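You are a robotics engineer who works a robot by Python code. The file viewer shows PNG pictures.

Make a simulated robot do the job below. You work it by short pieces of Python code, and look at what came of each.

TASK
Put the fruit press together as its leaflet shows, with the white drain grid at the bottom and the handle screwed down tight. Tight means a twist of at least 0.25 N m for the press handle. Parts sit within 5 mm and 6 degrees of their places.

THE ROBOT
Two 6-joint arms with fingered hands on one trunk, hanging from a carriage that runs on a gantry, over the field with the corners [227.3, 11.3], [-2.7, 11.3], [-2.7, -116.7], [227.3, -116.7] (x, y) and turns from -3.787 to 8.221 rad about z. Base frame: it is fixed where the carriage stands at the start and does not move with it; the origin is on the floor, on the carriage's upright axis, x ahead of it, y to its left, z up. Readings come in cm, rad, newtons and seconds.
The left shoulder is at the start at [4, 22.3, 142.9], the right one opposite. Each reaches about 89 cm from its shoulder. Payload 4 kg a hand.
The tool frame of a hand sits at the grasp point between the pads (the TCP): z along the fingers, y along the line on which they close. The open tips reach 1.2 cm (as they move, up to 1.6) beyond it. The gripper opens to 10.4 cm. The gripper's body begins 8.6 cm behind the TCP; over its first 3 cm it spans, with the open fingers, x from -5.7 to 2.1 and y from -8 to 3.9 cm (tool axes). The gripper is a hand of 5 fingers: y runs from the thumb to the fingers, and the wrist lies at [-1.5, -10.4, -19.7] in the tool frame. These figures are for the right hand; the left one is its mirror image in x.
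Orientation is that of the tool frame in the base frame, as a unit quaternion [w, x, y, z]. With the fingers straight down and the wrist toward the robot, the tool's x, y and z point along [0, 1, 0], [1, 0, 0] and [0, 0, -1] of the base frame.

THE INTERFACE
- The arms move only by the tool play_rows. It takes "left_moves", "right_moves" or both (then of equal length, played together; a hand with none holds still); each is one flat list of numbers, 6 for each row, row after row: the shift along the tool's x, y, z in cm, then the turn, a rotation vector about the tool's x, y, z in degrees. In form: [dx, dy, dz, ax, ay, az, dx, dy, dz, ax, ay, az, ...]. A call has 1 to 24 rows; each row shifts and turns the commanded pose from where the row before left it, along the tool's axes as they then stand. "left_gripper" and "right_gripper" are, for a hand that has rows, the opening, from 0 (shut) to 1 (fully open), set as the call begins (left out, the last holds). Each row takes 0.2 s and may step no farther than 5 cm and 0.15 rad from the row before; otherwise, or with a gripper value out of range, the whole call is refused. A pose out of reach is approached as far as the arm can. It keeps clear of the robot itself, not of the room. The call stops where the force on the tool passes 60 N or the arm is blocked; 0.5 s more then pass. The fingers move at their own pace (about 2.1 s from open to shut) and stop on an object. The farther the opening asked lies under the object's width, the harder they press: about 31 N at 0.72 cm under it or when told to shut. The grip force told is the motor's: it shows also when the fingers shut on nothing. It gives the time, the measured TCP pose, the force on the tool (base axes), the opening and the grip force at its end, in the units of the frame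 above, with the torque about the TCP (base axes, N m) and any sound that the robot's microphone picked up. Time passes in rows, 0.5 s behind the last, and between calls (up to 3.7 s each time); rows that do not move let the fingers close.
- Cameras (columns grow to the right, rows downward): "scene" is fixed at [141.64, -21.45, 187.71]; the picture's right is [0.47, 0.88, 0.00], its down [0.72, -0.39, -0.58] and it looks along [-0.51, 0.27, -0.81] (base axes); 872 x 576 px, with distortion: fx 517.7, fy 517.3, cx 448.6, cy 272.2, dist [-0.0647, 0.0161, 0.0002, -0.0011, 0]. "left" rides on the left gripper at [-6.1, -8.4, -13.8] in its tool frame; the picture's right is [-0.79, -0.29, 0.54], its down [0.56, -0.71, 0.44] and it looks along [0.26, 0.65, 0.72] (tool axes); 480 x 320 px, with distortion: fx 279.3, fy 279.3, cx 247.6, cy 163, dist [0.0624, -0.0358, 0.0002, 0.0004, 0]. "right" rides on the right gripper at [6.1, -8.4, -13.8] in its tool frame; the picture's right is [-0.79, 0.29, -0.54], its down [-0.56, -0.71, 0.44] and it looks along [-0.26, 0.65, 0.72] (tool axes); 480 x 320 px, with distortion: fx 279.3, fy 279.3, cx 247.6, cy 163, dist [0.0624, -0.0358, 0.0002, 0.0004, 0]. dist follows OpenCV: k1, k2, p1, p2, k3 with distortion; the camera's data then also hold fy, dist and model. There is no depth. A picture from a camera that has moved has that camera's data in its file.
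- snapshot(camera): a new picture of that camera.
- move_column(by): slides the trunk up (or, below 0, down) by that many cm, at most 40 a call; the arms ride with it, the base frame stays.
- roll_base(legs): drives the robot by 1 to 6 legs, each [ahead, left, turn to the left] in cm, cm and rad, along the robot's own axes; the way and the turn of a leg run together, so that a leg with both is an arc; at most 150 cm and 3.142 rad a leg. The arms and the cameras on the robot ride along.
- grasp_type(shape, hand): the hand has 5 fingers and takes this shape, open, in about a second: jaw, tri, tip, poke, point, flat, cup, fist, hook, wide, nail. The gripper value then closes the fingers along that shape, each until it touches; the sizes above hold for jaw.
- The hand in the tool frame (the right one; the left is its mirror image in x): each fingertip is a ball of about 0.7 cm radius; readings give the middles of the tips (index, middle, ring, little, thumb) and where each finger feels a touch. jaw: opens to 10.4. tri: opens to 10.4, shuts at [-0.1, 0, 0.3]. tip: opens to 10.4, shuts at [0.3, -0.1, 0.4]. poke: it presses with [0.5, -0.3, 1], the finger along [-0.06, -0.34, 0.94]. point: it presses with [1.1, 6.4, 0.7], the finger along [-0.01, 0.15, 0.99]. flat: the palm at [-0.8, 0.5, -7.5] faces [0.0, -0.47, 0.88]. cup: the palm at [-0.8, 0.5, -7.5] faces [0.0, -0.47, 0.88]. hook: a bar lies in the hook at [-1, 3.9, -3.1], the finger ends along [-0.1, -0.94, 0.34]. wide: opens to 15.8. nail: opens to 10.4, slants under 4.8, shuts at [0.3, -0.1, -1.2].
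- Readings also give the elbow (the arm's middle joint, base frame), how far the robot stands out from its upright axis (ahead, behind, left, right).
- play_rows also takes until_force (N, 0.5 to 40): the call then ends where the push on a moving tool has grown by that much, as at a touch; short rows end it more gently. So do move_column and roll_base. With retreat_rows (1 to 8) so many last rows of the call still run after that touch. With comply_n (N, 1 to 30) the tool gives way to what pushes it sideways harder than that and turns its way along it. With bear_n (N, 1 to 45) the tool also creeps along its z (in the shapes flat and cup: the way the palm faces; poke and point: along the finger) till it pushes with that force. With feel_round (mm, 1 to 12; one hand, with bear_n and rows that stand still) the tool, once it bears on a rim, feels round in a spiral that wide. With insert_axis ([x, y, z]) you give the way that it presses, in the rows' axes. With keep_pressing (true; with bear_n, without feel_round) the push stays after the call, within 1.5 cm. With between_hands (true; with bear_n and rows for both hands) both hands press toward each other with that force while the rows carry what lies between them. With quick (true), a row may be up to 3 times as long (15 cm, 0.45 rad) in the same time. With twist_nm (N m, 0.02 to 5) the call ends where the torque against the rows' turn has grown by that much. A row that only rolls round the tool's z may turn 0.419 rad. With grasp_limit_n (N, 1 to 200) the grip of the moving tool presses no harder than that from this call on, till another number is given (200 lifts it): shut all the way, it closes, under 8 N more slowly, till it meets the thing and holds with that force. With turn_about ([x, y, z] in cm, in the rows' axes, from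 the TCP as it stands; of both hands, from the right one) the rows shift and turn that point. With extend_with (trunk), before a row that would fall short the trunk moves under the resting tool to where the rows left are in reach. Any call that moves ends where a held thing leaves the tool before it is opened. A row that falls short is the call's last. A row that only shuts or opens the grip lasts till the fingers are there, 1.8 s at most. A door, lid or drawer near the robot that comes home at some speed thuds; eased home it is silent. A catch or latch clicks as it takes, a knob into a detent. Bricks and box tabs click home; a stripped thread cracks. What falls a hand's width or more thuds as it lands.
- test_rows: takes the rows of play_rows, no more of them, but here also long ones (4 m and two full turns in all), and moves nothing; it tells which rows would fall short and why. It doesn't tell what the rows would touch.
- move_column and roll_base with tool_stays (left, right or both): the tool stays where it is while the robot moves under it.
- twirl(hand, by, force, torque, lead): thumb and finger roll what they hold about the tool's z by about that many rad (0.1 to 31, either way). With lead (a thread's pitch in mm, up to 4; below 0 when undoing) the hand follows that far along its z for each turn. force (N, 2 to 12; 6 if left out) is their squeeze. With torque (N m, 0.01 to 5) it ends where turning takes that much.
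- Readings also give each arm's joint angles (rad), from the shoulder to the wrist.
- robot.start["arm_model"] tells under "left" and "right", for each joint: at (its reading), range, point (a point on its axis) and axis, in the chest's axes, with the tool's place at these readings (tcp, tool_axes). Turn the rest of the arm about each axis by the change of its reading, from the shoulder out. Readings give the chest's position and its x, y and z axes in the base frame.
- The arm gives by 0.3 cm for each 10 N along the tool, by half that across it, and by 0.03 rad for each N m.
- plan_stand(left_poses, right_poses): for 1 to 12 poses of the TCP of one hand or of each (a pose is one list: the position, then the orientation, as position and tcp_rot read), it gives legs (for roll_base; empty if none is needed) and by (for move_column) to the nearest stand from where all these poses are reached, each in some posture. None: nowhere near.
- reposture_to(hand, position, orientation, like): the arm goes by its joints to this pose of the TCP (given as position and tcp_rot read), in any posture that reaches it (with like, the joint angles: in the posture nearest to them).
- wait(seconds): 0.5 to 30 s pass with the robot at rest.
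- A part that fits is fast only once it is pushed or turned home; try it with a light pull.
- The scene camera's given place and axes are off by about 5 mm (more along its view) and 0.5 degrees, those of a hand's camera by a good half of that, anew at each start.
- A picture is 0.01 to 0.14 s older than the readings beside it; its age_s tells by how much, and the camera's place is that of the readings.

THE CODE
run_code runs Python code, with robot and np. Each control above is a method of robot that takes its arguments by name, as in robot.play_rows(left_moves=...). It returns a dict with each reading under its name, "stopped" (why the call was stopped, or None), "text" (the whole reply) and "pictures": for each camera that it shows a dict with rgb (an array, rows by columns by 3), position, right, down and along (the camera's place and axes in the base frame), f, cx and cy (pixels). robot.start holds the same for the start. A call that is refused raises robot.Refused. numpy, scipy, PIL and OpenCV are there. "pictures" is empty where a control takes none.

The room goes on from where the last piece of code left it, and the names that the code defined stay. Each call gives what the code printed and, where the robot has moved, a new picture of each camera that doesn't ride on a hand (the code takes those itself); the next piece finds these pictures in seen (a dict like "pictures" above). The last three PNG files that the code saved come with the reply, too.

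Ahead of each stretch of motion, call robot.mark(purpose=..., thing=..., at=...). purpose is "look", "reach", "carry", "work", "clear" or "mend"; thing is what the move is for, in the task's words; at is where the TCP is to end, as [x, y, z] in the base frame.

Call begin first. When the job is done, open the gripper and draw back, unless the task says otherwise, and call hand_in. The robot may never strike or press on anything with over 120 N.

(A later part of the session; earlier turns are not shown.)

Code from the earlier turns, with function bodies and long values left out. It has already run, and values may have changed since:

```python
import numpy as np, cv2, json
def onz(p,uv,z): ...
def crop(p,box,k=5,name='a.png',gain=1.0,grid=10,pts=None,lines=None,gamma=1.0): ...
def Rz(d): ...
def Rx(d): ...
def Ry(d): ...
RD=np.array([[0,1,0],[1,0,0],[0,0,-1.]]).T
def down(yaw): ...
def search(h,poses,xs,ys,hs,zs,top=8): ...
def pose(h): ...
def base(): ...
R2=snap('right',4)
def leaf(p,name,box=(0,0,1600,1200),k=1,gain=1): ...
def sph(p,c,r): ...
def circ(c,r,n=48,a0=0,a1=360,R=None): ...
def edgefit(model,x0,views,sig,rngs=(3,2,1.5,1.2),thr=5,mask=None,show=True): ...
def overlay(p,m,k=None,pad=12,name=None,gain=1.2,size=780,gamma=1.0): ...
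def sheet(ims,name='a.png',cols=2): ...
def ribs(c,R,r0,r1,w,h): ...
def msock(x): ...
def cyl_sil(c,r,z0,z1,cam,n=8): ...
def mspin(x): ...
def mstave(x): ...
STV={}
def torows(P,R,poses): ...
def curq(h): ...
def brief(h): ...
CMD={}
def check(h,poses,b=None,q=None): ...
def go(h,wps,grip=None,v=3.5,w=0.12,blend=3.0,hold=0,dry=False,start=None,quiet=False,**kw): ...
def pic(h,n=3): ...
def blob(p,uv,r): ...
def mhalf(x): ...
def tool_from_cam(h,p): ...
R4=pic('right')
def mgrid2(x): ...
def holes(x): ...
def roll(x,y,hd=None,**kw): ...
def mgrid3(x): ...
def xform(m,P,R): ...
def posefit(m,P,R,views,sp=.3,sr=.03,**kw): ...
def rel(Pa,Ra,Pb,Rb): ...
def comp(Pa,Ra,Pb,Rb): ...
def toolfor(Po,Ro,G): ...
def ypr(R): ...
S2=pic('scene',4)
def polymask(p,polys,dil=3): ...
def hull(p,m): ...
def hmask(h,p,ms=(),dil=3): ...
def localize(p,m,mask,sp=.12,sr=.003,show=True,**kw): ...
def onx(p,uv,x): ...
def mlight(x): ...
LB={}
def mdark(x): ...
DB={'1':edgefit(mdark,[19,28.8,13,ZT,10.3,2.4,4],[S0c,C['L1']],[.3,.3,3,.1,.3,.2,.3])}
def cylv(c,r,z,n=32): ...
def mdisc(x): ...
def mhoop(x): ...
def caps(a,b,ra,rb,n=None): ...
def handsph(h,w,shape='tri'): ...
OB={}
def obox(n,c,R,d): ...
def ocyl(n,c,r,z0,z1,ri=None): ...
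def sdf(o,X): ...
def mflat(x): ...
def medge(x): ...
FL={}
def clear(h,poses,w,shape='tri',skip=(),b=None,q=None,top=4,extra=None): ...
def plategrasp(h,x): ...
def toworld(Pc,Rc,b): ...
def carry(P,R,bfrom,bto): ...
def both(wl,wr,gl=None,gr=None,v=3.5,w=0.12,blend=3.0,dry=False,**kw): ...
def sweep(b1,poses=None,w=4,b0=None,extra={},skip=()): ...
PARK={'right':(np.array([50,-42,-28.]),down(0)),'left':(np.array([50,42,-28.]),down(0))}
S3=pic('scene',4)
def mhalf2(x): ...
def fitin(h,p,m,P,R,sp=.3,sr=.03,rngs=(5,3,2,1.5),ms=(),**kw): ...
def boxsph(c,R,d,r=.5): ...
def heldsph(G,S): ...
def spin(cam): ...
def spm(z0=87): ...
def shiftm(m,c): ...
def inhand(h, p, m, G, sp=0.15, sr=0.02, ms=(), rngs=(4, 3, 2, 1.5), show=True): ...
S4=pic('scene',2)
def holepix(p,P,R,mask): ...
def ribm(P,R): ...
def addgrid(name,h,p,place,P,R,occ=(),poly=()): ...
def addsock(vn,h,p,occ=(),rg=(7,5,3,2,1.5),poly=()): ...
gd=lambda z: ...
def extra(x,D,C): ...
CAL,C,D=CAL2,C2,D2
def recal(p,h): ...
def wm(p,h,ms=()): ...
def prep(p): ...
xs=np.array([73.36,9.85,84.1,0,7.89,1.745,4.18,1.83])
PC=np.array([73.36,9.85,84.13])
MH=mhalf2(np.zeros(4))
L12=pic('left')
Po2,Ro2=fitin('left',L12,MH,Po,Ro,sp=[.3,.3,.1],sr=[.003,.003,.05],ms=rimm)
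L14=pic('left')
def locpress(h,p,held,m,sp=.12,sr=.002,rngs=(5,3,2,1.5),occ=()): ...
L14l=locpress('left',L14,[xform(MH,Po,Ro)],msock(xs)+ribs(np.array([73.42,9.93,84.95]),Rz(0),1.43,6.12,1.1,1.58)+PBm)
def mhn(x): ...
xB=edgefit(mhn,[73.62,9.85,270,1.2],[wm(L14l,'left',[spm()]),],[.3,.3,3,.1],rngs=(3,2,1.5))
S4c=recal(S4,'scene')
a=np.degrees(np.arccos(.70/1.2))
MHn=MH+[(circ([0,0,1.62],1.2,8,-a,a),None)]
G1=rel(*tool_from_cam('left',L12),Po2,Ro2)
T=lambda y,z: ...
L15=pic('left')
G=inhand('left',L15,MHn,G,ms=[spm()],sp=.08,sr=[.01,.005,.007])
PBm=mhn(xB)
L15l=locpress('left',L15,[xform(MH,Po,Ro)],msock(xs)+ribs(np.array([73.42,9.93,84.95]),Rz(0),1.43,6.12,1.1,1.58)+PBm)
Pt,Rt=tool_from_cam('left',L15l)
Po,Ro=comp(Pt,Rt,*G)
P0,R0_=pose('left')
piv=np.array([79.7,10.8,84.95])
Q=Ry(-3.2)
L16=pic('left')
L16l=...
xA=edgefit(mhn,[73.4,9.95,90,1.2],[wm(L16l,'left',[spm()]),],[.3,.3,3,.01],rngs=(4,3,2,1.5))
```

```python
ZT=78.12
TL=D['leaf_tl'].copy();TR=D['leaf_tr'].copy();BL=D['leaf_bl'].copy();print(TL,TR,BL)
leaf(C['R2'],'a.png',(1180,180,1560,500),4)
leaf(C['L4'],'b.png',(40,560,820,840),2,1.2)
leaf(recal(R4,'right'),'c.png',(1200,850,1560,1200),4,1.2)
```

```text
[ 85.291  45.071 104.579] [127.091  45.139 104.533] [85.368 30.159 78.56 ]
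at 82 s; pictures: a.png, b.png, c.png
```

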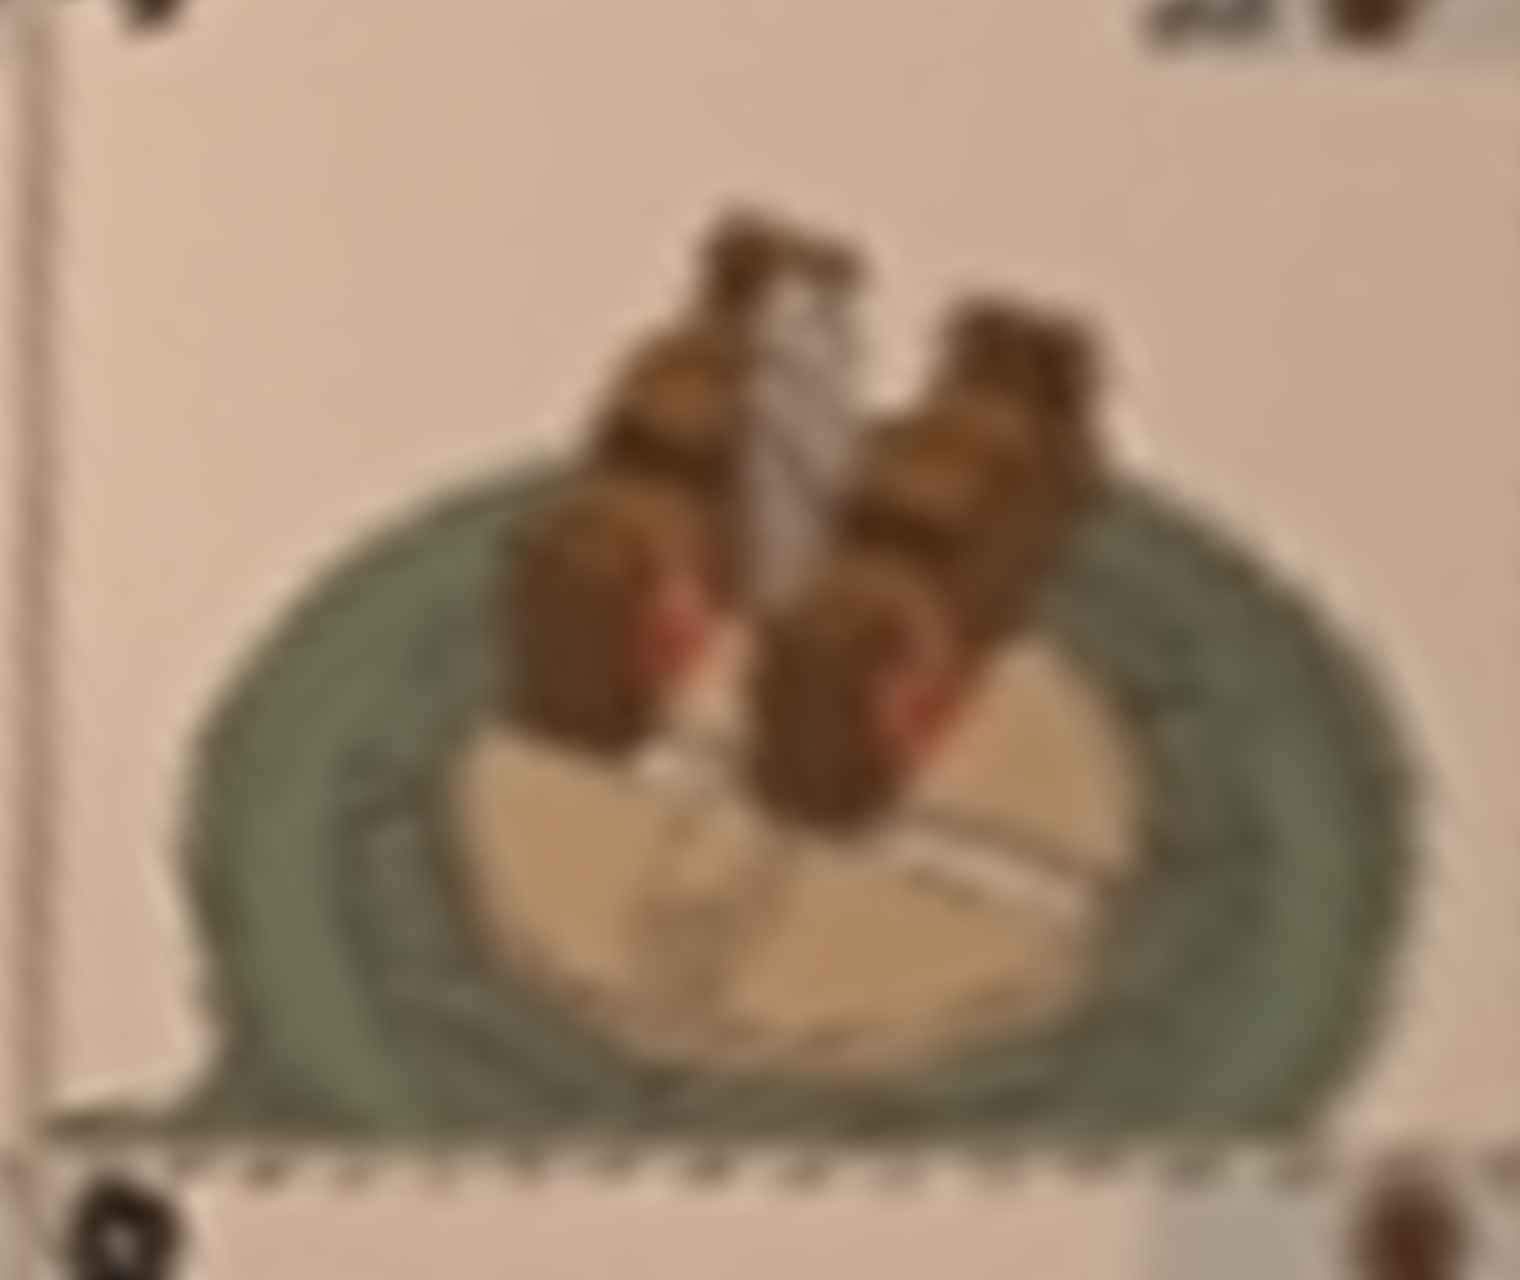

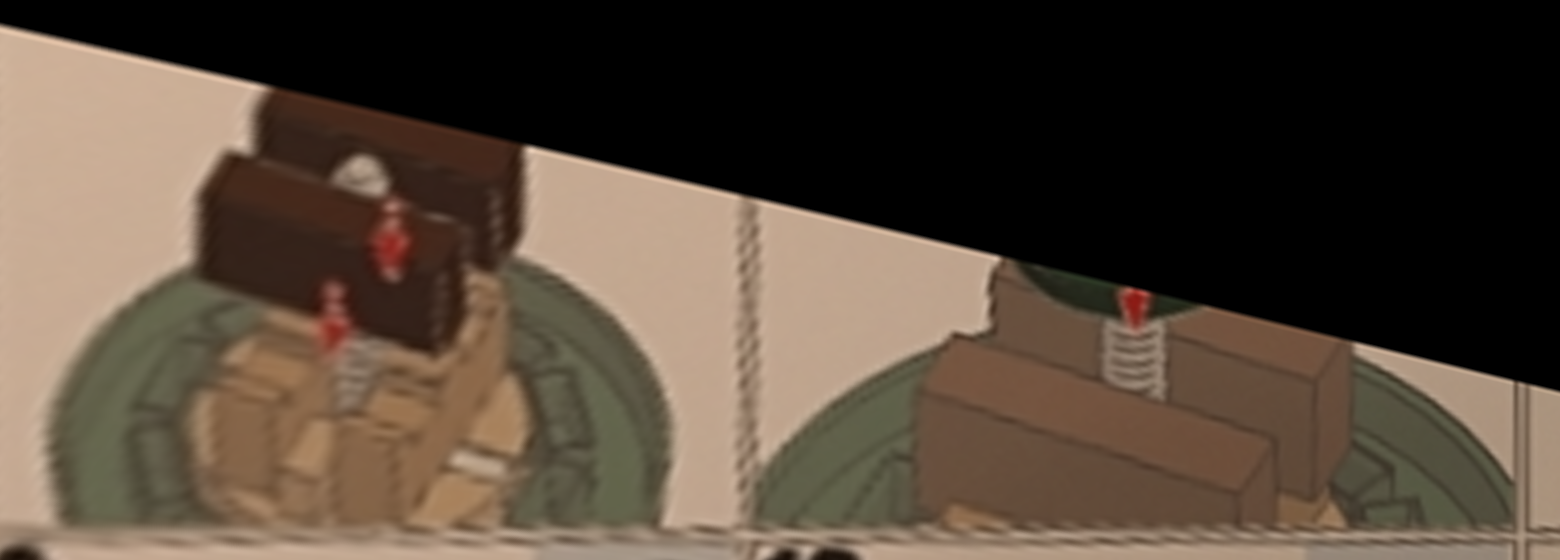

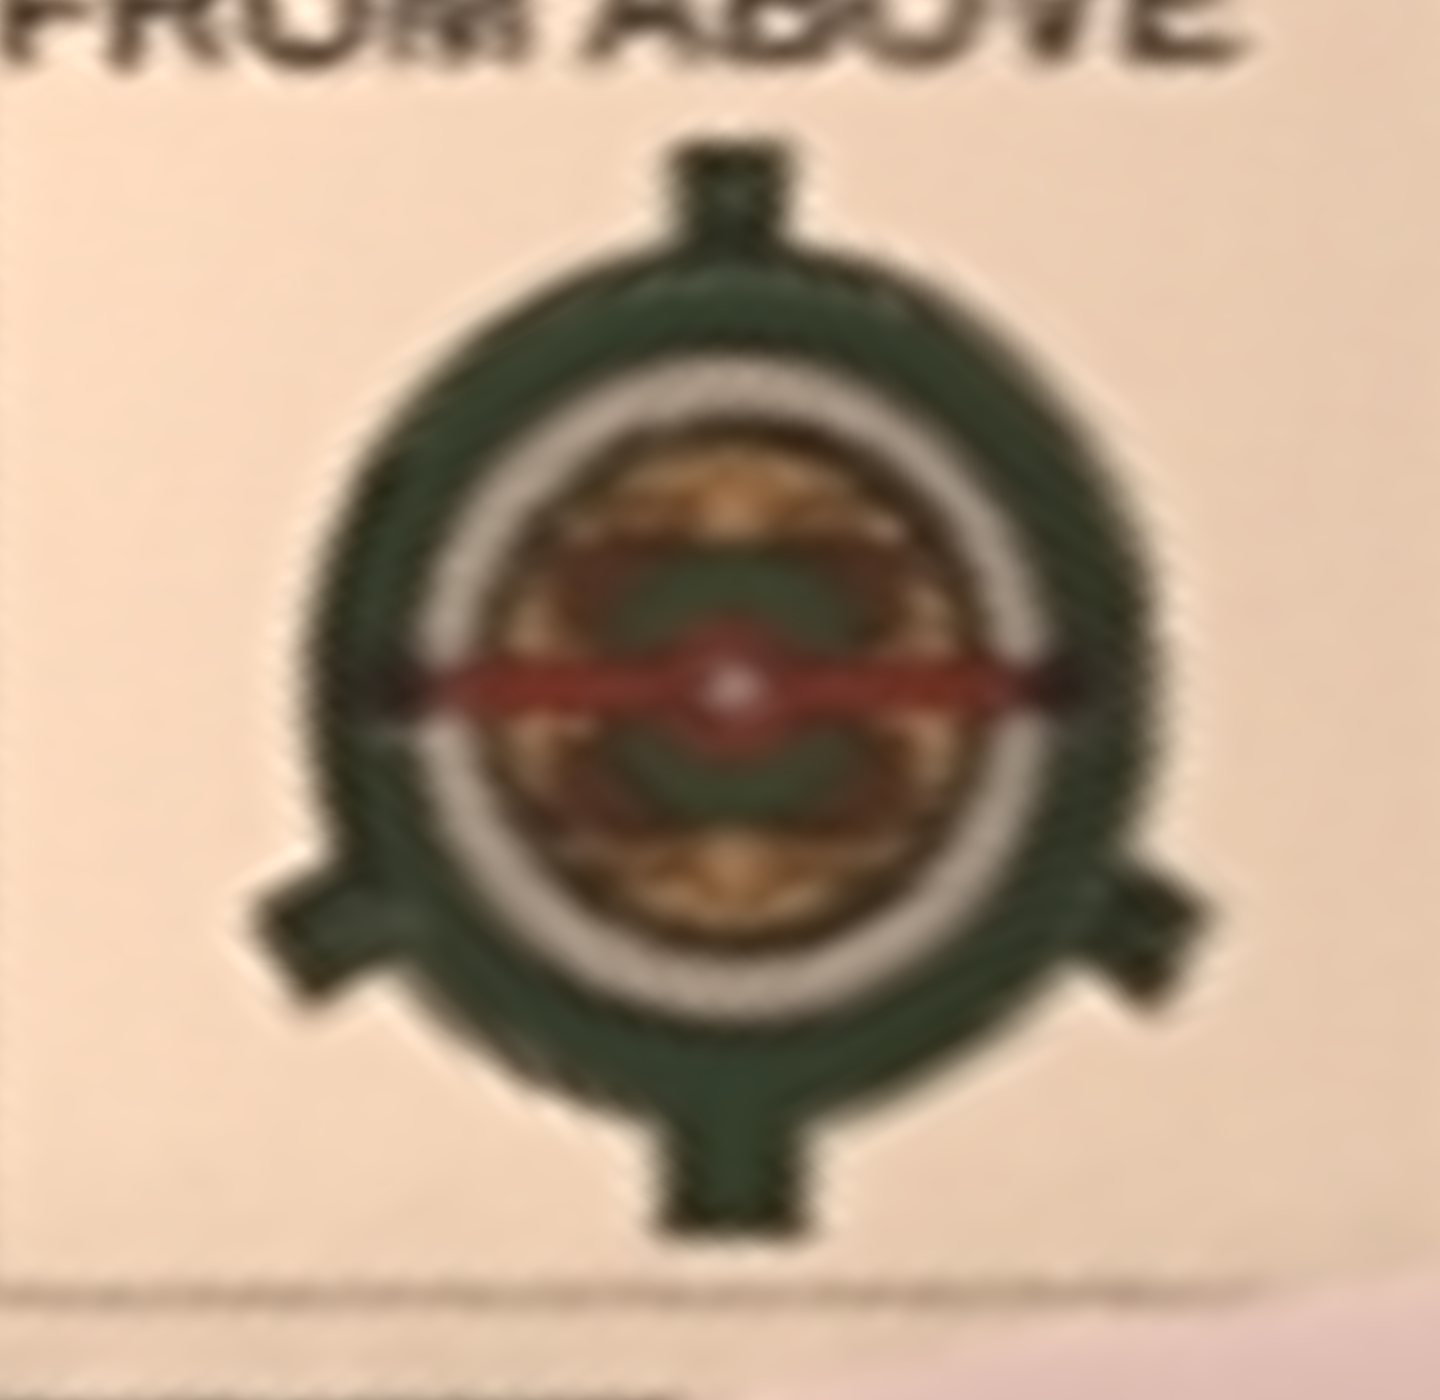

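```python
S0c=C['S0'];PC[2]=83.98;xs[2]=83.98;xs[7]=1.97
LB['1']=edgefit(mlight,np.r_[LB['1'][:2]+[-.05,-.15],LB['1'][2],ZT,10.3,2.45,3.4,.9,1.15,2.3],[S0c],[.3,.3,3,.02,.1,.1,.2,.2,.1,.1],rngs=(2,1.5,1.2,1))
LB['2']=edgefit(mlight,np.r_[LB['2'][:2]+[-.05,-.1],LB['2'][2],LB['1'][3:]],[S0c,C['L1']],[.3,.3,3,.02,.05,.05,.05,.05,.05,.05],rngs=(2,1.5,1.2,1))
DB['1']=edgefit(mdark,DB['1'],[S0c,C['L1']],[.3,.3,3,.1,.3,.2,.3])
SD=(3.42,1.08,10.76)
for n,vs in(('s4',('S0','L1')),('s5',('S0','L1')),('s6',('S0','L7')),('s7',('S0','L7'))):
    STV[n]=edgefit(mstave,np.r_[STV[n][:3],ZT+(.8 if n=='s4' else 0),SD],[C[v] if v!='L7' else wm(C[v],'left',[spm()]) for v in vs],[.3,.3,10,.1,.02,.02,.02])
FL['f1']=edgefit(mflat,np.r_[FL['f1'][:3],ZT],[S0c,C['L0'],C['R1']],[.3,.3,4,.1])
FL['f2']=edgefit(mflat,np.r_[FL['f2'][:3],ZT],[S0c],[.5,.5,4,.02])
FL['e1']=edgefit(medge,np.r_[FL['e1'][:3],ZT],[S0c,C['L0'],C['R1']],[.3,.3,4,.1])
for n,x in STV.items():obox(n,[x[0],x[1],x[3]+5.38],Rz(x[2]),SD)
for n,x in FL.items():obox(n,[x[0],x[1],ZT+(1.71 if n[0]=='e' else .54)],Rz(x[2]),(10.76,1.08,3.42) if n[0]=='e' else (10.76,3.42,1.08))
for n in('1','2'):x=LB[n];obox('LB'+n,[x[0],x[1],ZT+2.15],Rz(x[2]),(10.3,2.45,4.3))
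x=DB['1'];obox('DB1',[x[0],x[1],ZT+2.15],Rz(x[2]),(10.3,2.45,4.3))
obox('table',[30,19.5,ZT-2],np.eye(3),(210,62,4));ocyl('spindle',PC,1.0,84,99.6);ocyl('bowl',PC,12.0,83.0,84.0);ocyl('rim',PC,12.3,83.0,86.2,11.5);ocyl('sockets',PC,9.0,84,85.95,7.0)
OB.pop('plateB');ocyl('plates',PC,6.55,84,86.65);obox('hB',[73.55,PC[1]-4.02,87.68],np.eye(3),(1.43,3.25,2.05));obox('hA',[73.45,PC[1]+4.2,87.68],np.eye(3),(1.43,3.25,2.05))
def bgrasp(h,c,ang,off,zt,lean=0,roll_=0):
    # grip across the width, at off along heading ang from the centre c; index side toward the centre; lean>0 leans the hand outward
    sg=1 if h=='right' else -1
    R=down(ang+90*sg)@Rx(roll_)@Ry(lean*sg)
    return np.r_[c[:2],zt]+Rz(ang)@[off,0,0],R
for n in('1','2'):
    x=LB[n]
    for h in('left','right'):
        for e in(0,180):
            for lean in(0,12):
                P,R=bgrasp(h,x,x[2]+e,3.6-lean*.05,ZT+3.2,lean)
                print('LB'+n,h,'yaw %.0f'%ypr(R@RD.T)[0],lean,R[:,2],clear(h,[(P+[0,0,z],R) for z in(0,3,6)],4.0,skip=('table','LB'+n),top=2))
```

```text
n [55] med 0.09741843848534834 x [ 54.902  -2.35  114.45   78.12   10.322   2.46    3.38    0.96    1.153   2.293]
n [46, 10] med 0.13670834690082076 x [ 32.021   9.003 -15.786  78.116  10.337   2.459   3.356   0.935   1.156   2.305]
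n [52, 50] med 0.10258072766575754 x [18.86  28.745 12.539 78.061 10.263  2.491  4.224]
n [53, 46] med 0.17937294159076583 x [25.945 19.617 30.335 79.032  3.418  1.078 10.764]
n [43, 38] med 0.2485251852214163 x [ 21.991  10.93  -28.399  78.02    3.416   1.071  10.765]
n [52, 37] med 0.196260036026085 x [ 32.312   1.776 -45.838  78.182   3.42    1.071  10.758]
n [52, 29] med 0.16858976780690527 x [ 48.426   9.1   -30.204  78.113   3.415   1.101  10.756]
n [51, 50, 52] med 0.25662797809934346 x [ 69.768  36.35  -44.7    78.214]
n [52] med 0.18282190874996404 x [ 43.101   7.814 119.661  78.121]
n [45, 50, 52] med 0.25407348839212585 x [76.5   31.456 65.611 78.182]
LB1 left yaw 24 0 [ 0.  0. -1.] [(2.44, 'handle', 'thumb', 0), (2.48, 's7', 'little', 1)]
LB1 left yaw 24 12 [ 0.086 -0.189 -0.978] [(0.9, 's7', 'palm', 0), (2.34, 'handle', 'thumb', 0)]
LB1 left yaw -156 0 [ 0.  0. -1.] [(3.8, 'handle', 'index', 0), (5.37, 'rim', 'thumb', 0)]
LB1 left yaw -156 12 [-0.086  0.189 -0.978] [(3.74, 'handle', 'index', 0), (5.65, 'rim', 'thumb', 0)]
LB1 right yaw -156 0 [ 0.  0. -1.] [(1.94, 'handle', 'index', 0), (2.24, 's7', 'little', 0)]
LB1 right yaw -156 12 [ 0.086 -0.189 -0.978] [(0.92, 's7', 'palm', 0), (1.98, 'handle', 'index', 0)]
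LB1 right yaw 24 0 [ 0.  0. -1.] [(4.5, 'handle', 'thumb', 0), (5.54, 'rim', 'index', 0)]
LB1 right yaw 24 12 [-0.086  0.189 -0.978] [(4.39, 'handle', 'thumb', 0), (5.58, 'rim', 'index', 0)]
LB2 left yaw -106 0 [ 0.  0. -1.] [(1.1, 's6', 'index', 0), (2.79, 'f2', 'thumb', 0)]
LB2 left yaw -106 12 [-0.2    0.057 -0.978] [(1.16, 's6', 'index', 1), (3.27, 'f2', 'thumb', 0)]
LB2 left yaw 74 0 [ 0.  0. -1.] [(-0.38, 's5', 'little', 0), (1.96, 'rack', 'middle', 0)]
LB2 left yaw 74 12 [ 0.2   -0.057 -0.978] [(-0.83, 's5', 'palm', 0), (1.92, 'rack', 'middle', 0)]
LB2 right yaw 74 0 [ 0.  0. -1.] [(0.46, 's6', 'thumb', 0), (2.18, 'f2', 'middle', 0)]
LB2 right yaw 74 12 [-0.2    0.057 -0.978] [(0.96, 's6', 'thumb', 0), (2.43, 'f2', 'middle', 0)]
LB2 right yaw -106 0 [ 0.  0. -1.] [(-0.76, 's5', 'little', 0), (2.43, 's4', 'wrist', 0)]
LB2 right yaw -106 12 [ 0.2   -0.057 -0.978] [(-1.61, 's5', 'palm', 0), (1.02, 's4', 'wrist', 0)]
at 82 s; pictures: none, as the robot has not moved
```

```python
def handlines(p,h,P,R,w,step=1):
    S,N=handsph(h,w);return [sph(p,c[:3]@R.T+P,c[3]) for c in S[::step]]
S2c=recal(S2,'scene');P_,R_=tool_from_cam('right',C['R8'])
a=crop(S2c,(360,150,470,250),7,None,1.5,lines=handlines(S2c,'right',P_,R_,1,2))
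S3c=recal(S3,'scene');P_,R_=np.array([6.82,10.33,107.27]),down(153.3)
b_=crop(S3c,(260,0,370,100),7,None,1.3,lines=handlines(S3c,'left',P_,R_,3.4,2));c_=crop(S3c,(260,0,370,100),7,None,1.3)
sheet([a,crop(S2c,(360,150,470,250),7,None,1.5),b_,c_],'a.png')
x=LB['2']
for off,lean,roll_ in((3.6,0,0),(3.6,0,10),(3.6,0,-10),(3.3,12,-10),(3.3,12,10),(3.0,20,0),(3.0,20,-10),(3.5,20,-10),(3.5,20,-15)):
    P,R=bgrasp('right',x,x[2],off,ZT+3.2,lean,roll_)
    print(off,lean,roll_,R[:,2],clear('right',[(P+[0,0,z],R) for z in(0,2,4,6)],3.8,skip=('table','LB2'),top=3))
```

```text
3.6 0 0 [ 0.  0. -1.] [(0.46, 's6', 'thumb', 0), (2.24, 'f2', 'middle', 0), (3.73, 'rack', 'index', 0)]
3.6 0 10 [-0.047 -0.167 -0.985] [(1.85, 's6', 'thumb', 0), (1.94, 'f2', 'middle', 0), (3.4, 'rack', 'index', 0)]
3.6 0 -10 [ 0.047  0.167 -0.985] [(-0.92, 's6', 'thumb', 0), (2.5, 'f2', 'middle', 0), (4.16, 'rack', 'index', 0)]
3.3 12 -10 [-0.154  0.22  -0.963] [(-0.15, 's6', 'thumb', 0), (2.57, 'f2', 'middle', 0), (4.25, 'rack', 'index', 0)]
3.3 12 10 [-0.246 -0.107 -0.963] [(1.91, 'f2', 'middle', 0), (2.45, 's6', 'thumb', 0), (3.43, 'rack', 'index', 0)]
3.0 20 0 [-0.329  0.093 -0.94 ] [(1.48, 's6', 'thumb', 0), (2.37, 'f2', 'middle', 0), (3.28, 's7', 'palm', 0)]
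3.0 20 -10 [-0.285  0.25  -0.925] [(0.5, 's6', 'thumb', 0), (2.72, 'f2', 'middle', 0), (3.92, 's7', 'palm', 0)]
3.5 20 -10 [-0.285  0.25  -0.925] [(0.91, 's6', 'thumb', 0), (2.43, 'f2', 'middle', 0), (3.54, 's7', 'palm', 0)]
3.5 20 -15 [-0.263  0.327 -0.908] [(0.66, 's6', 'thumb', 0), (2.57, 'f2', 'middle', 0), (3.95, 's7', 'palm', 0)]
at 82 s; pictures: a.png
```

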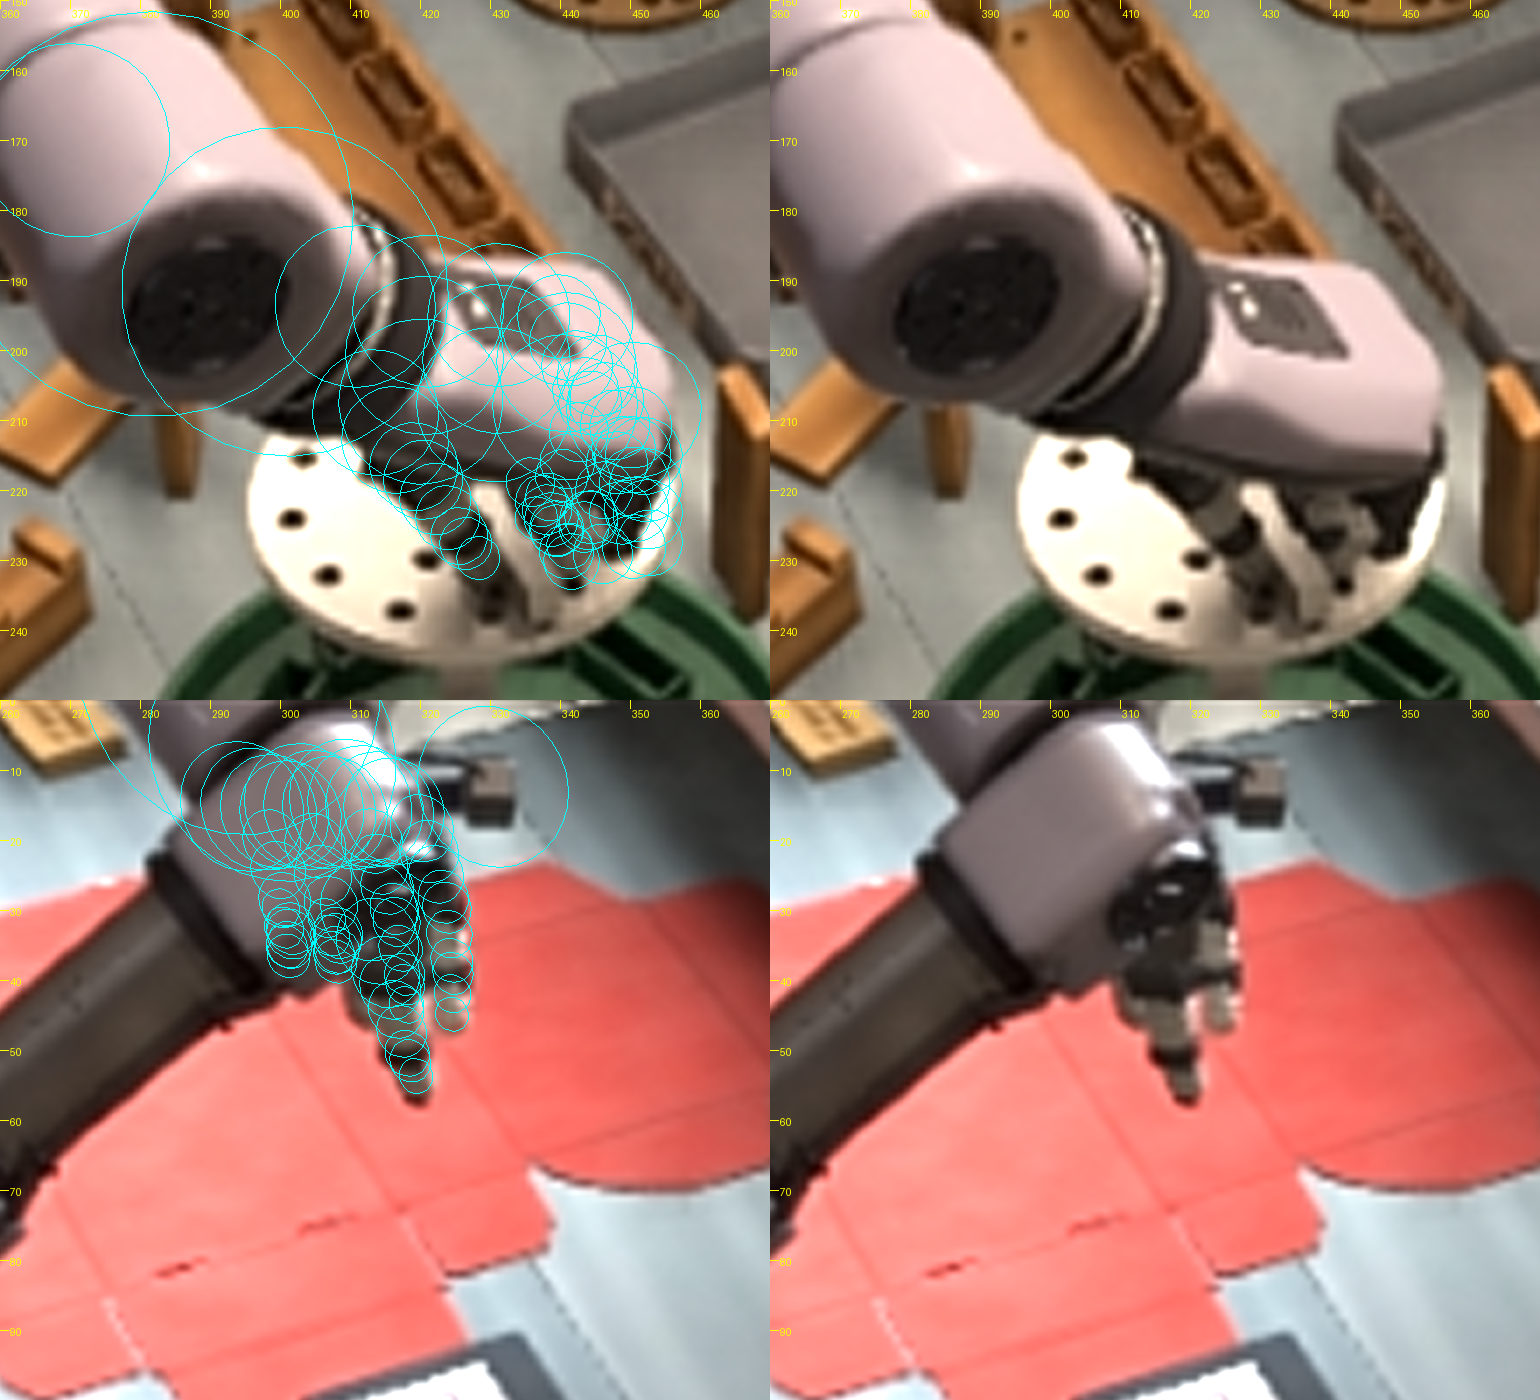

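```python
x=LB['1'];Pp,Rp=bgrasp('left',x,x[2],3.5,ZT+3.36-.6+.38,4)
Pq,Rq=bgrasp('left',[PC[0]+2.55,PC[1]],90,3.5,86.65+3.14,4)
print(Pp,Pq,clear('left',[(Pq,Rq)],2.5))
print(search('left',[(Pp+[0,0,22],Rp),(Pp,Rp),(Pp+[0,5,14],Rp),(Pq+[0,8,6],Rq),(Pq,Rq)],(50,58,66,74,82),(-56,-50,-44,-38),(50,57,65,73),(142.9,),10))
x=LB['2'];P2,R2_=bgrasp('right',x,x[2],3.3,ZT+3.14,12,5);P3,R3_=bgrasp('right',[PC[0]-2.55,PC[1]],90,3.3,86.65+3.14,12,5)
print(search('right',[(P2+[0,0,16],R2_),(P2,R2_),(P2+[0,0,16],R2_)],(0,10,20,30,40),(-50,-42),(90,105,120),(142.9,),6))
print(search('right',[(P3+[0,6,6],R3_),(P3,R3_)],(30,40,50,60,70),(-50,-42,-34),(90,105,120),(142.9,),8))
```

```text
[53.454  0.836 81.26 ] [75.91 13.35 89.79] [(0.19, 'hA', 'thumb', 0), (1.1, 'spindle', 'palm', 0), (2.02, 'plates', 'middle', 0), (2.8, 'sockets', 'middle', 0)]
[(np.float64(0.29), 74, -44, 73, 142.9), (np.float64(0.18), 66, -44, 65, 142.9), (np.float64(0.12), 58, -44, 57, 142.9), (np.float64(0.12), 50, -44, 50, 142.9), (np.float64(0.09), 66, -38, 73, 142.9), (np.float64(0.08), 50, -38, 57, 142.9), (np.float64(0.06), 58, -38, 65, 142.9), (np.float64(0.05), 58, -38, 73, 142.9), (np.float64(0.03), 66, -38, 65, 142.9), (np.float64(0.0), 50, -38, 50, 142.9)]
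[(np.float64(0.74), 0, -50, 105, 142.9), (np.float64(0.64), 10, -50, 105, 142.9), (np.float64(0.61), 0, -42, 90, 142.9), (np.float64(0.57), 0, -50, 90, 142.9), (np.float64(0.55), 20, -50, 120, 142.9), (np.float64(0.54), 0, -42, 105, 142.9)]
[(np.float64(0.64), 50, -34, 120, 142.9), (np.float64(0.47), 40, -34, 120, 142.9), (np.float64(0.44), 60, -34, 120, 142.9), (np.float64(0.4), 50, -42, 120, 142.9), (np.float64(0.39), 40, -42, 120, 142.9), (np.float64(0.38), 30, -34, 120, 142.9), (np.float64(0.35), 70, -42, 105, 142.9), (np.float64(0.35), 60, -42, 120, 142.9)]
at 82 s; pictures: none, as the robot has not moved
```

```python
x=LB['1'];A1=bgrasp('right',x,x[2]+180,3.3,ZT+3.14,8);B1=bgrasp('right',[PC[0]-2.55,PC[1]],270,3.3,86.65+3.14,8)
x=LB['2'];A2=bgrasp('right',x,x[2],3.3,ZT+3.14,12,5);B2=bgrasp('right',[PC[0]+2.55,PC[1]],270,3.3,86.65+3.14,12,5)
up=lambda a,z,dx=0,dy=0:(a[0]+[dx,dy,z],a[1])
print(search('right',[up(A1,14),A1,up(A1,14),up(B1,6,0,-6),B1],(0,8,16,24,32),(-50,-42,-34,-26),(60,75,90),(142.9,),6))
print(search('right',[up(A2,14),A2,up(A2,16),up(B2,6,0,-6),B2],(0,8,16),(-50,-42,-34,-26),(75,85,95),(142.9,),6))
print(search('right',[up(B2,6,0,-6),B2],(0,10,20,30),(-50,-42,-34,-26),(60,75,90),(142.9,),6))
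```

```text
[(np.float64(0.56), 8, -42, 90, 142.9), (np.float64(0.56), 0, -26, 60, 142.9), (np.float64(0.54), 8, -34, 75, 142.9), (np.float64(0.51), 16, -50, 90, 142.9), (np.float64(0.51), 0, -26, 75, 142.9), (np.float64(0.5), 16, -42, 90, 142.9)]
[(np.float64(0.52), 8, -42, 95, 142.9), (np.float64(0.42), 0, -26, 75, 142.9), (np.float64(0.37), 0, -34, 85, 142.9), (np.float64(0.35), 8, -34, 85, 142.9), (np.float64(0.34), 16, -50, 95, 142.9), (np.float64(0.34), 8, -42, 85, 142.9)]
[(np.float64(0.75), 10, -26, 75, 142.9), (np.float64(0.72), 10, -34, 75, 142.9), (np.float64(0.65), 10, -42, 90, 142.9), (np.float64(0.62), 20, -34, 90, 142.9), (np.float64(0.61), 0, -26, 75, 142.9), (np.float64(0.58), 20, -26, 75, 142.9)]
at 82 s; pictures: none, as the robot has not moved
```

```python
b0=base();bL=(7,-41,92,b0[3])
P0,R0_=pose('left');CMD.clear()
Lw=toworld(*PARK['left'],b0);Rw=carry(A1[0]+[0,0,26],A1[1],bL,b0)
wl=[(P0+[0,.4,3.2],R0_),(P0+[0,4,12],R0_),(P0+[2,5,20],down(20)),Lw]
ps=both(wl,[Rw],dry=True,w=.14,blend=2);cl_=clear('left',ps['left'],2.8,b=b0,q=curq('left'),top=4);print(cl_)
sweep(bL,{'left':Lw,'right':Rw})
assert all(check(h,ps[h])[0] for h in ps) and cl_[0][0]>.5
robot.mark(purpose='clear',thing='half plate',at=Lw[0].tolist())
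both(wl,[Rw],gr=0.41,w=.14,blend=2)
L17=pic('left')
robot.mark(purpose='reach',thing='notched block',at=A1[0].tolist())
roll(*bL[:3])
R12=pic('right');S5=pic('scene',4)
crop(R12,(0,0,480,320),3.3,'a.png',1.1,grid=20,lines=[l for l,_ in mlight(LB['1'])])
crop(L17,(0,0,480,320),3.3,'b.png',1.3,grid=20)
```

```text
left 13 False (np.float64(0.54), np.float64(0.05), array([-0.548,  1.513,  1.975,  1.827, -0.624, -0.819]))
right 13 False (np.float64(0.26), np.float64(0.04), array([-0.318,  1.175,  2.251,  0.466, -1.244,  1.243]))
[(0.82, 'hA', 'middle', 0), (1.99, 'plates', 'middle', 0), (2.01, 'spindle', 'palm', 0), (2.89, 'sockets', 'middle', 0)]
sweep left [(14.69, 'wall', 'palm', 0), (14.93, 'leafback', 'middle', 0), (15.17, 'leaflet', 'middle', 0)]
Traceback (most recent call last):
  File "code33", line 66, in clear
    qs,ok=follow(h,q,cp)
          ~~~~~~^^^^^^^^
  File "code7", line 5, in follow
    q2,ok=ik(h,P,R,q)
          ~~^^^^^^^^^
  File "code6", line 25, in ik
    p,r,pts,axs=fk(h,q,True)
                ~~^^^^^^^^^^
  File "code6", line 18, in fk
    Ri=rv(A['ax'][i],q[i]-A['q0'][i])
                     ~^^^
IndexError: too many indices for array: array is 0-dimensional, but 1 were indexed
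at 82 s; pictures: none, as the robot has not moved
```

```python
Lw=toworld((50,40,-30),down(0),b0);Rw=toworld((48,-46,-36),down(-45),b0)
wl=[(P0+[0,.4,3.2],R0_),(P0+[3,8,9],R0_),(P0+[8,12,18],down(25)),Lw]
ps=both(wl,[Rw],dry=True,w=.14,blend=2);cl_=clear('left',ps['left'],2.8,b=b0,q=curq('left'),top=6);print(cl_,Lw[0])
sweep(bL,{'left':Lw,'right':Rw})
assert all(check(h,ps[h])[0] for h in ps) and cl_[0][0]>.5
```

```text
left 13 True (np.float64(0.43), np.float64(0.23), array([ 0.184,  0.649,  2.084,  0.572, -1.533,  0.302]))
right 13 True (np.float64(0.4), np.float64(0.22), array([ 0.136,  0.46 ,  1.926, -0.004, -1.608,  0.828]))
[(0.84, 'hA', 'middle', 0), (2.03, 'plates', 'middle', 0), (2.03, 'spindle', 'palm', 0), (2.92, 'sockets', 'middle', 0), (4.68, 'bowl', 'middle', 0), (5.59, 'hB', 'index', 0)] [ 84.439  28.36  112.94 ]
sweep left [(14.48, 'leafback', 'middle', 0), (14.78, 'leaflet', 'middle', 0), (15.48, 'sill', 'middle', 0)]
sweep right [(6.55, 'spindle', 'index', 0), (17.21, 's7', 'thumb', 0), (17.34, 'hB', 'thumb', 0)]
at 82 s; pictures: none, as the robot has not moved
```

```python
robot.mark(purpose='clear',thing='half plate',at=Lw[0].tolist())
both(wl,[Rw],gr=0.41,w=.14,blend=2)
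L17=pic('left')
robot.mark(purpose='reach',thing='notched block',at=A1[0].tolist())
roll(*bL[:3])
R12=pic('right');S5=pic('scene',4)
crop(R12,(0,0,480,320),3.3,'a.png',1.1,grid=20,lines=[l for l,_ in mlight(LB['1'])])
def mhn(x):
    a=np.degrees(np.arccos(.70/1.2))
    return xform(MHn,np.r_[x[:2],85.03],Rz(x[2]))
xA=edgefit(mhn,[73.45,10.2,90],[wm(S5,'scene',[spm()])],[.3,.3,3],rngs=(1.5,1))
xB=edgefit(mhn,[73.5,9.9,270],[wm(S5,'scene',[spm()])],[.3,.3,3],rngs=(1.5,1))
overlay(S5,mhn(xA)+mhn(xB),name='b.png',size=1000)
```

```text
left t 84.9 P [ 84.08  28.04 112.68] yaw 57.6 z-axis [ 0.007 -0.004 -1.   ] F [0.4, 0.7, -0.5] T [-0.01, -0.01, 0.04] w 2.74 g 0.0 stopped: None
    left joints allow a turn about the tool's z of: [1.571, -1.396]
    right joints allow a turn about the tool's z of: [0.873, -2.443]
right t 84.9 P [155.54 -20.11 107.01] yaw 12.3 z-axis [ 0.001  0.002 -1.   ] F [-0.1, 0.3, -0.8] T [0.0, -0.01, -0.03] w 4.3 g 0.0 stopped: None
    left joints allow a turn about the tool's z of: [1.571, -1.396]
    right joints allow a turn about the tool's z of: [0.873, -2.443]
base [  7.61 -40.78  91.43 142.89] None []
n [71] med 0.2885917236233792 x [73.314 10.282 90.263]
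n [72] med 0.18383736489705518 x [ 73.577   9.921 268.95 ]
at 90 s; pictures: scene, a.png, b.png
```

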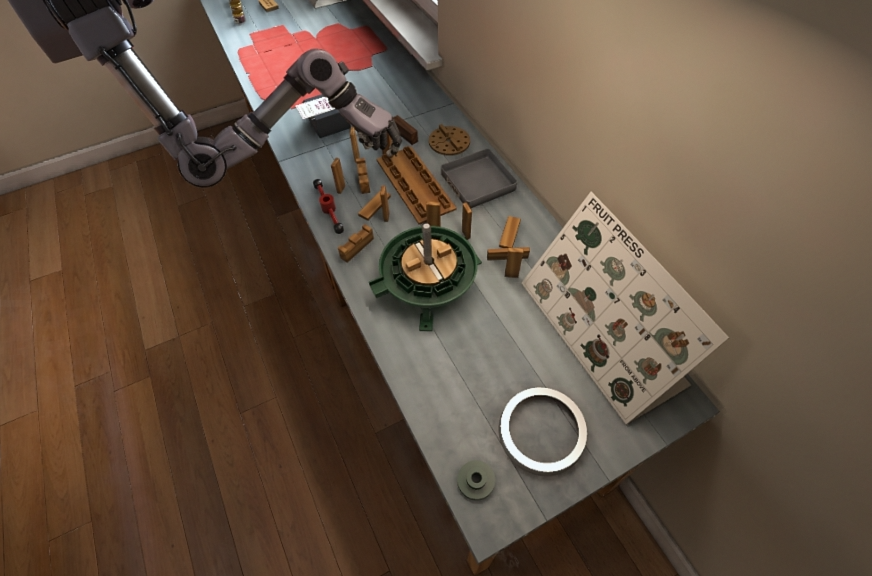

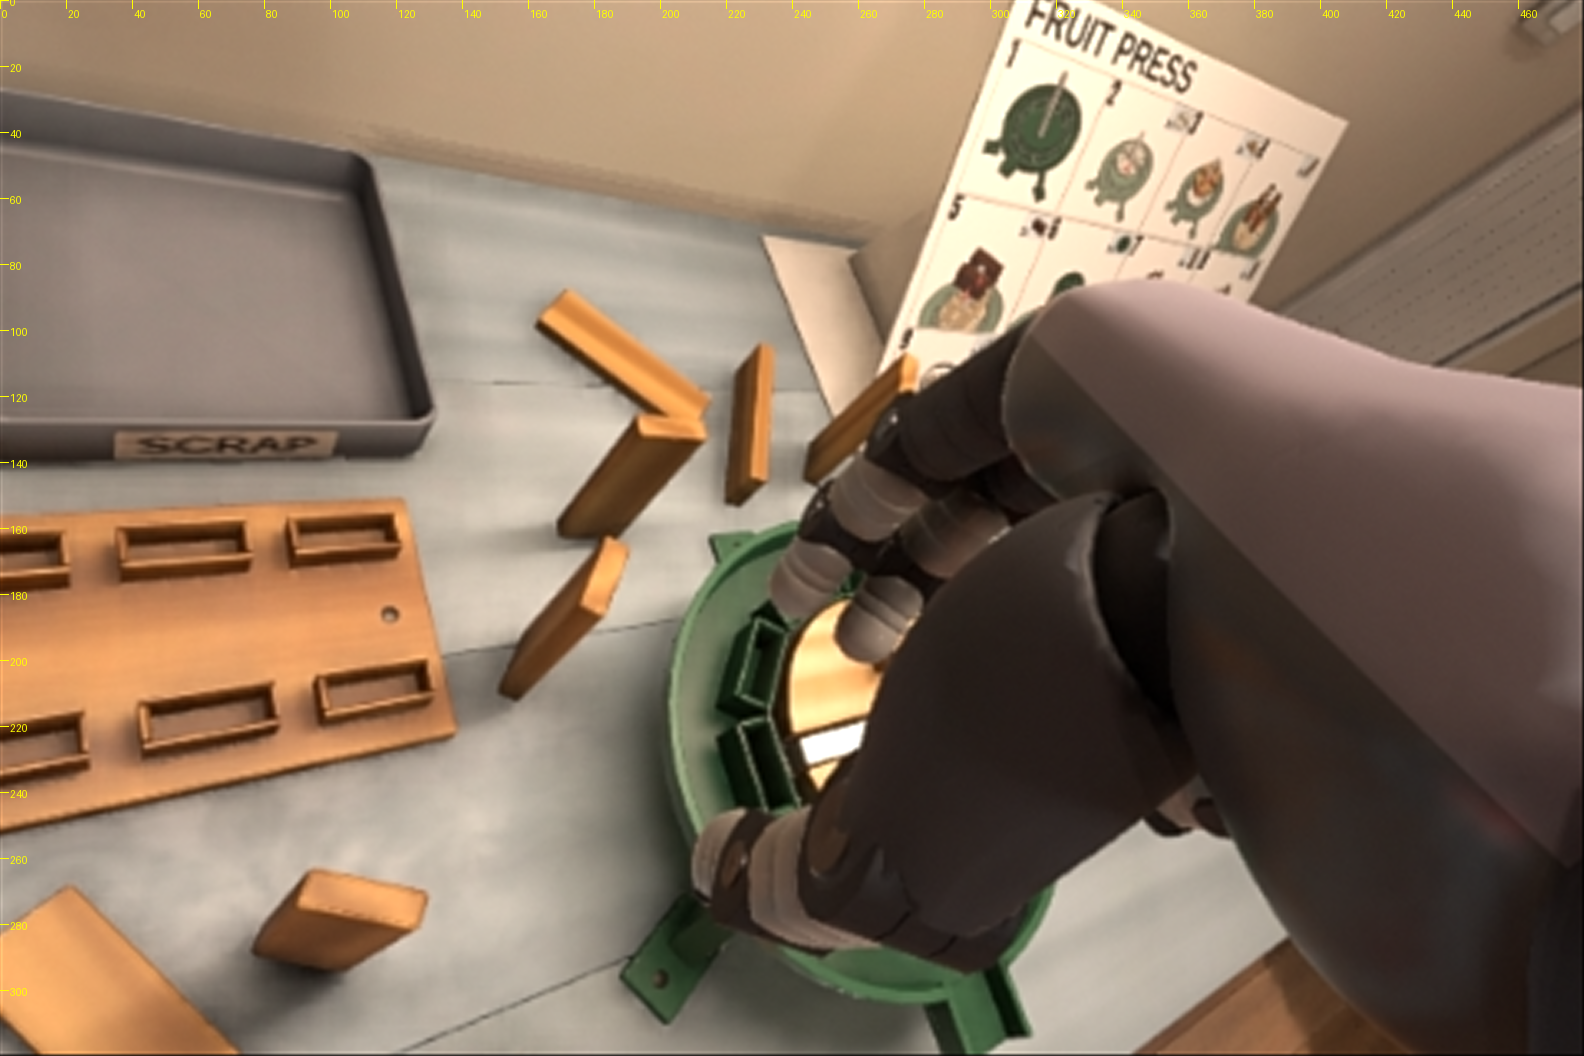

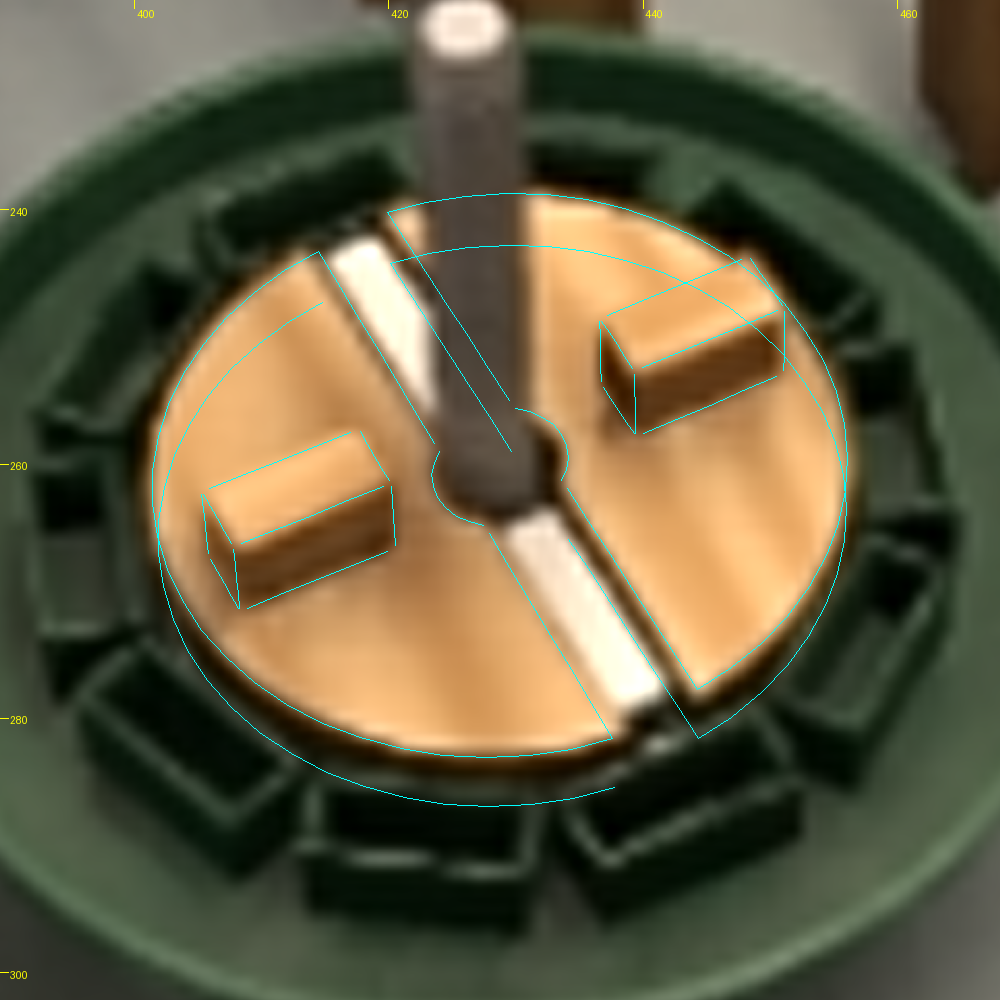

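```python
print(onz(C['L4'],(116,265),ZT+2),C['L4']['position'])
crop(C['L4'],(60,220,160,320),8,'a.png',2.5,gamma=.6)
crop(L17,(0,0,480,320),3.3,'b.png',1.3,grid=20)
L18=pic('left');crop(L18,(0,0,480,320),3.3,'c.png',1.1,grid=20)
```

```text
[80.1   12.819 80.12 ] [110.968  20.203 100.621]
at 90 s; pictures: a.png, b.png, c.png
```

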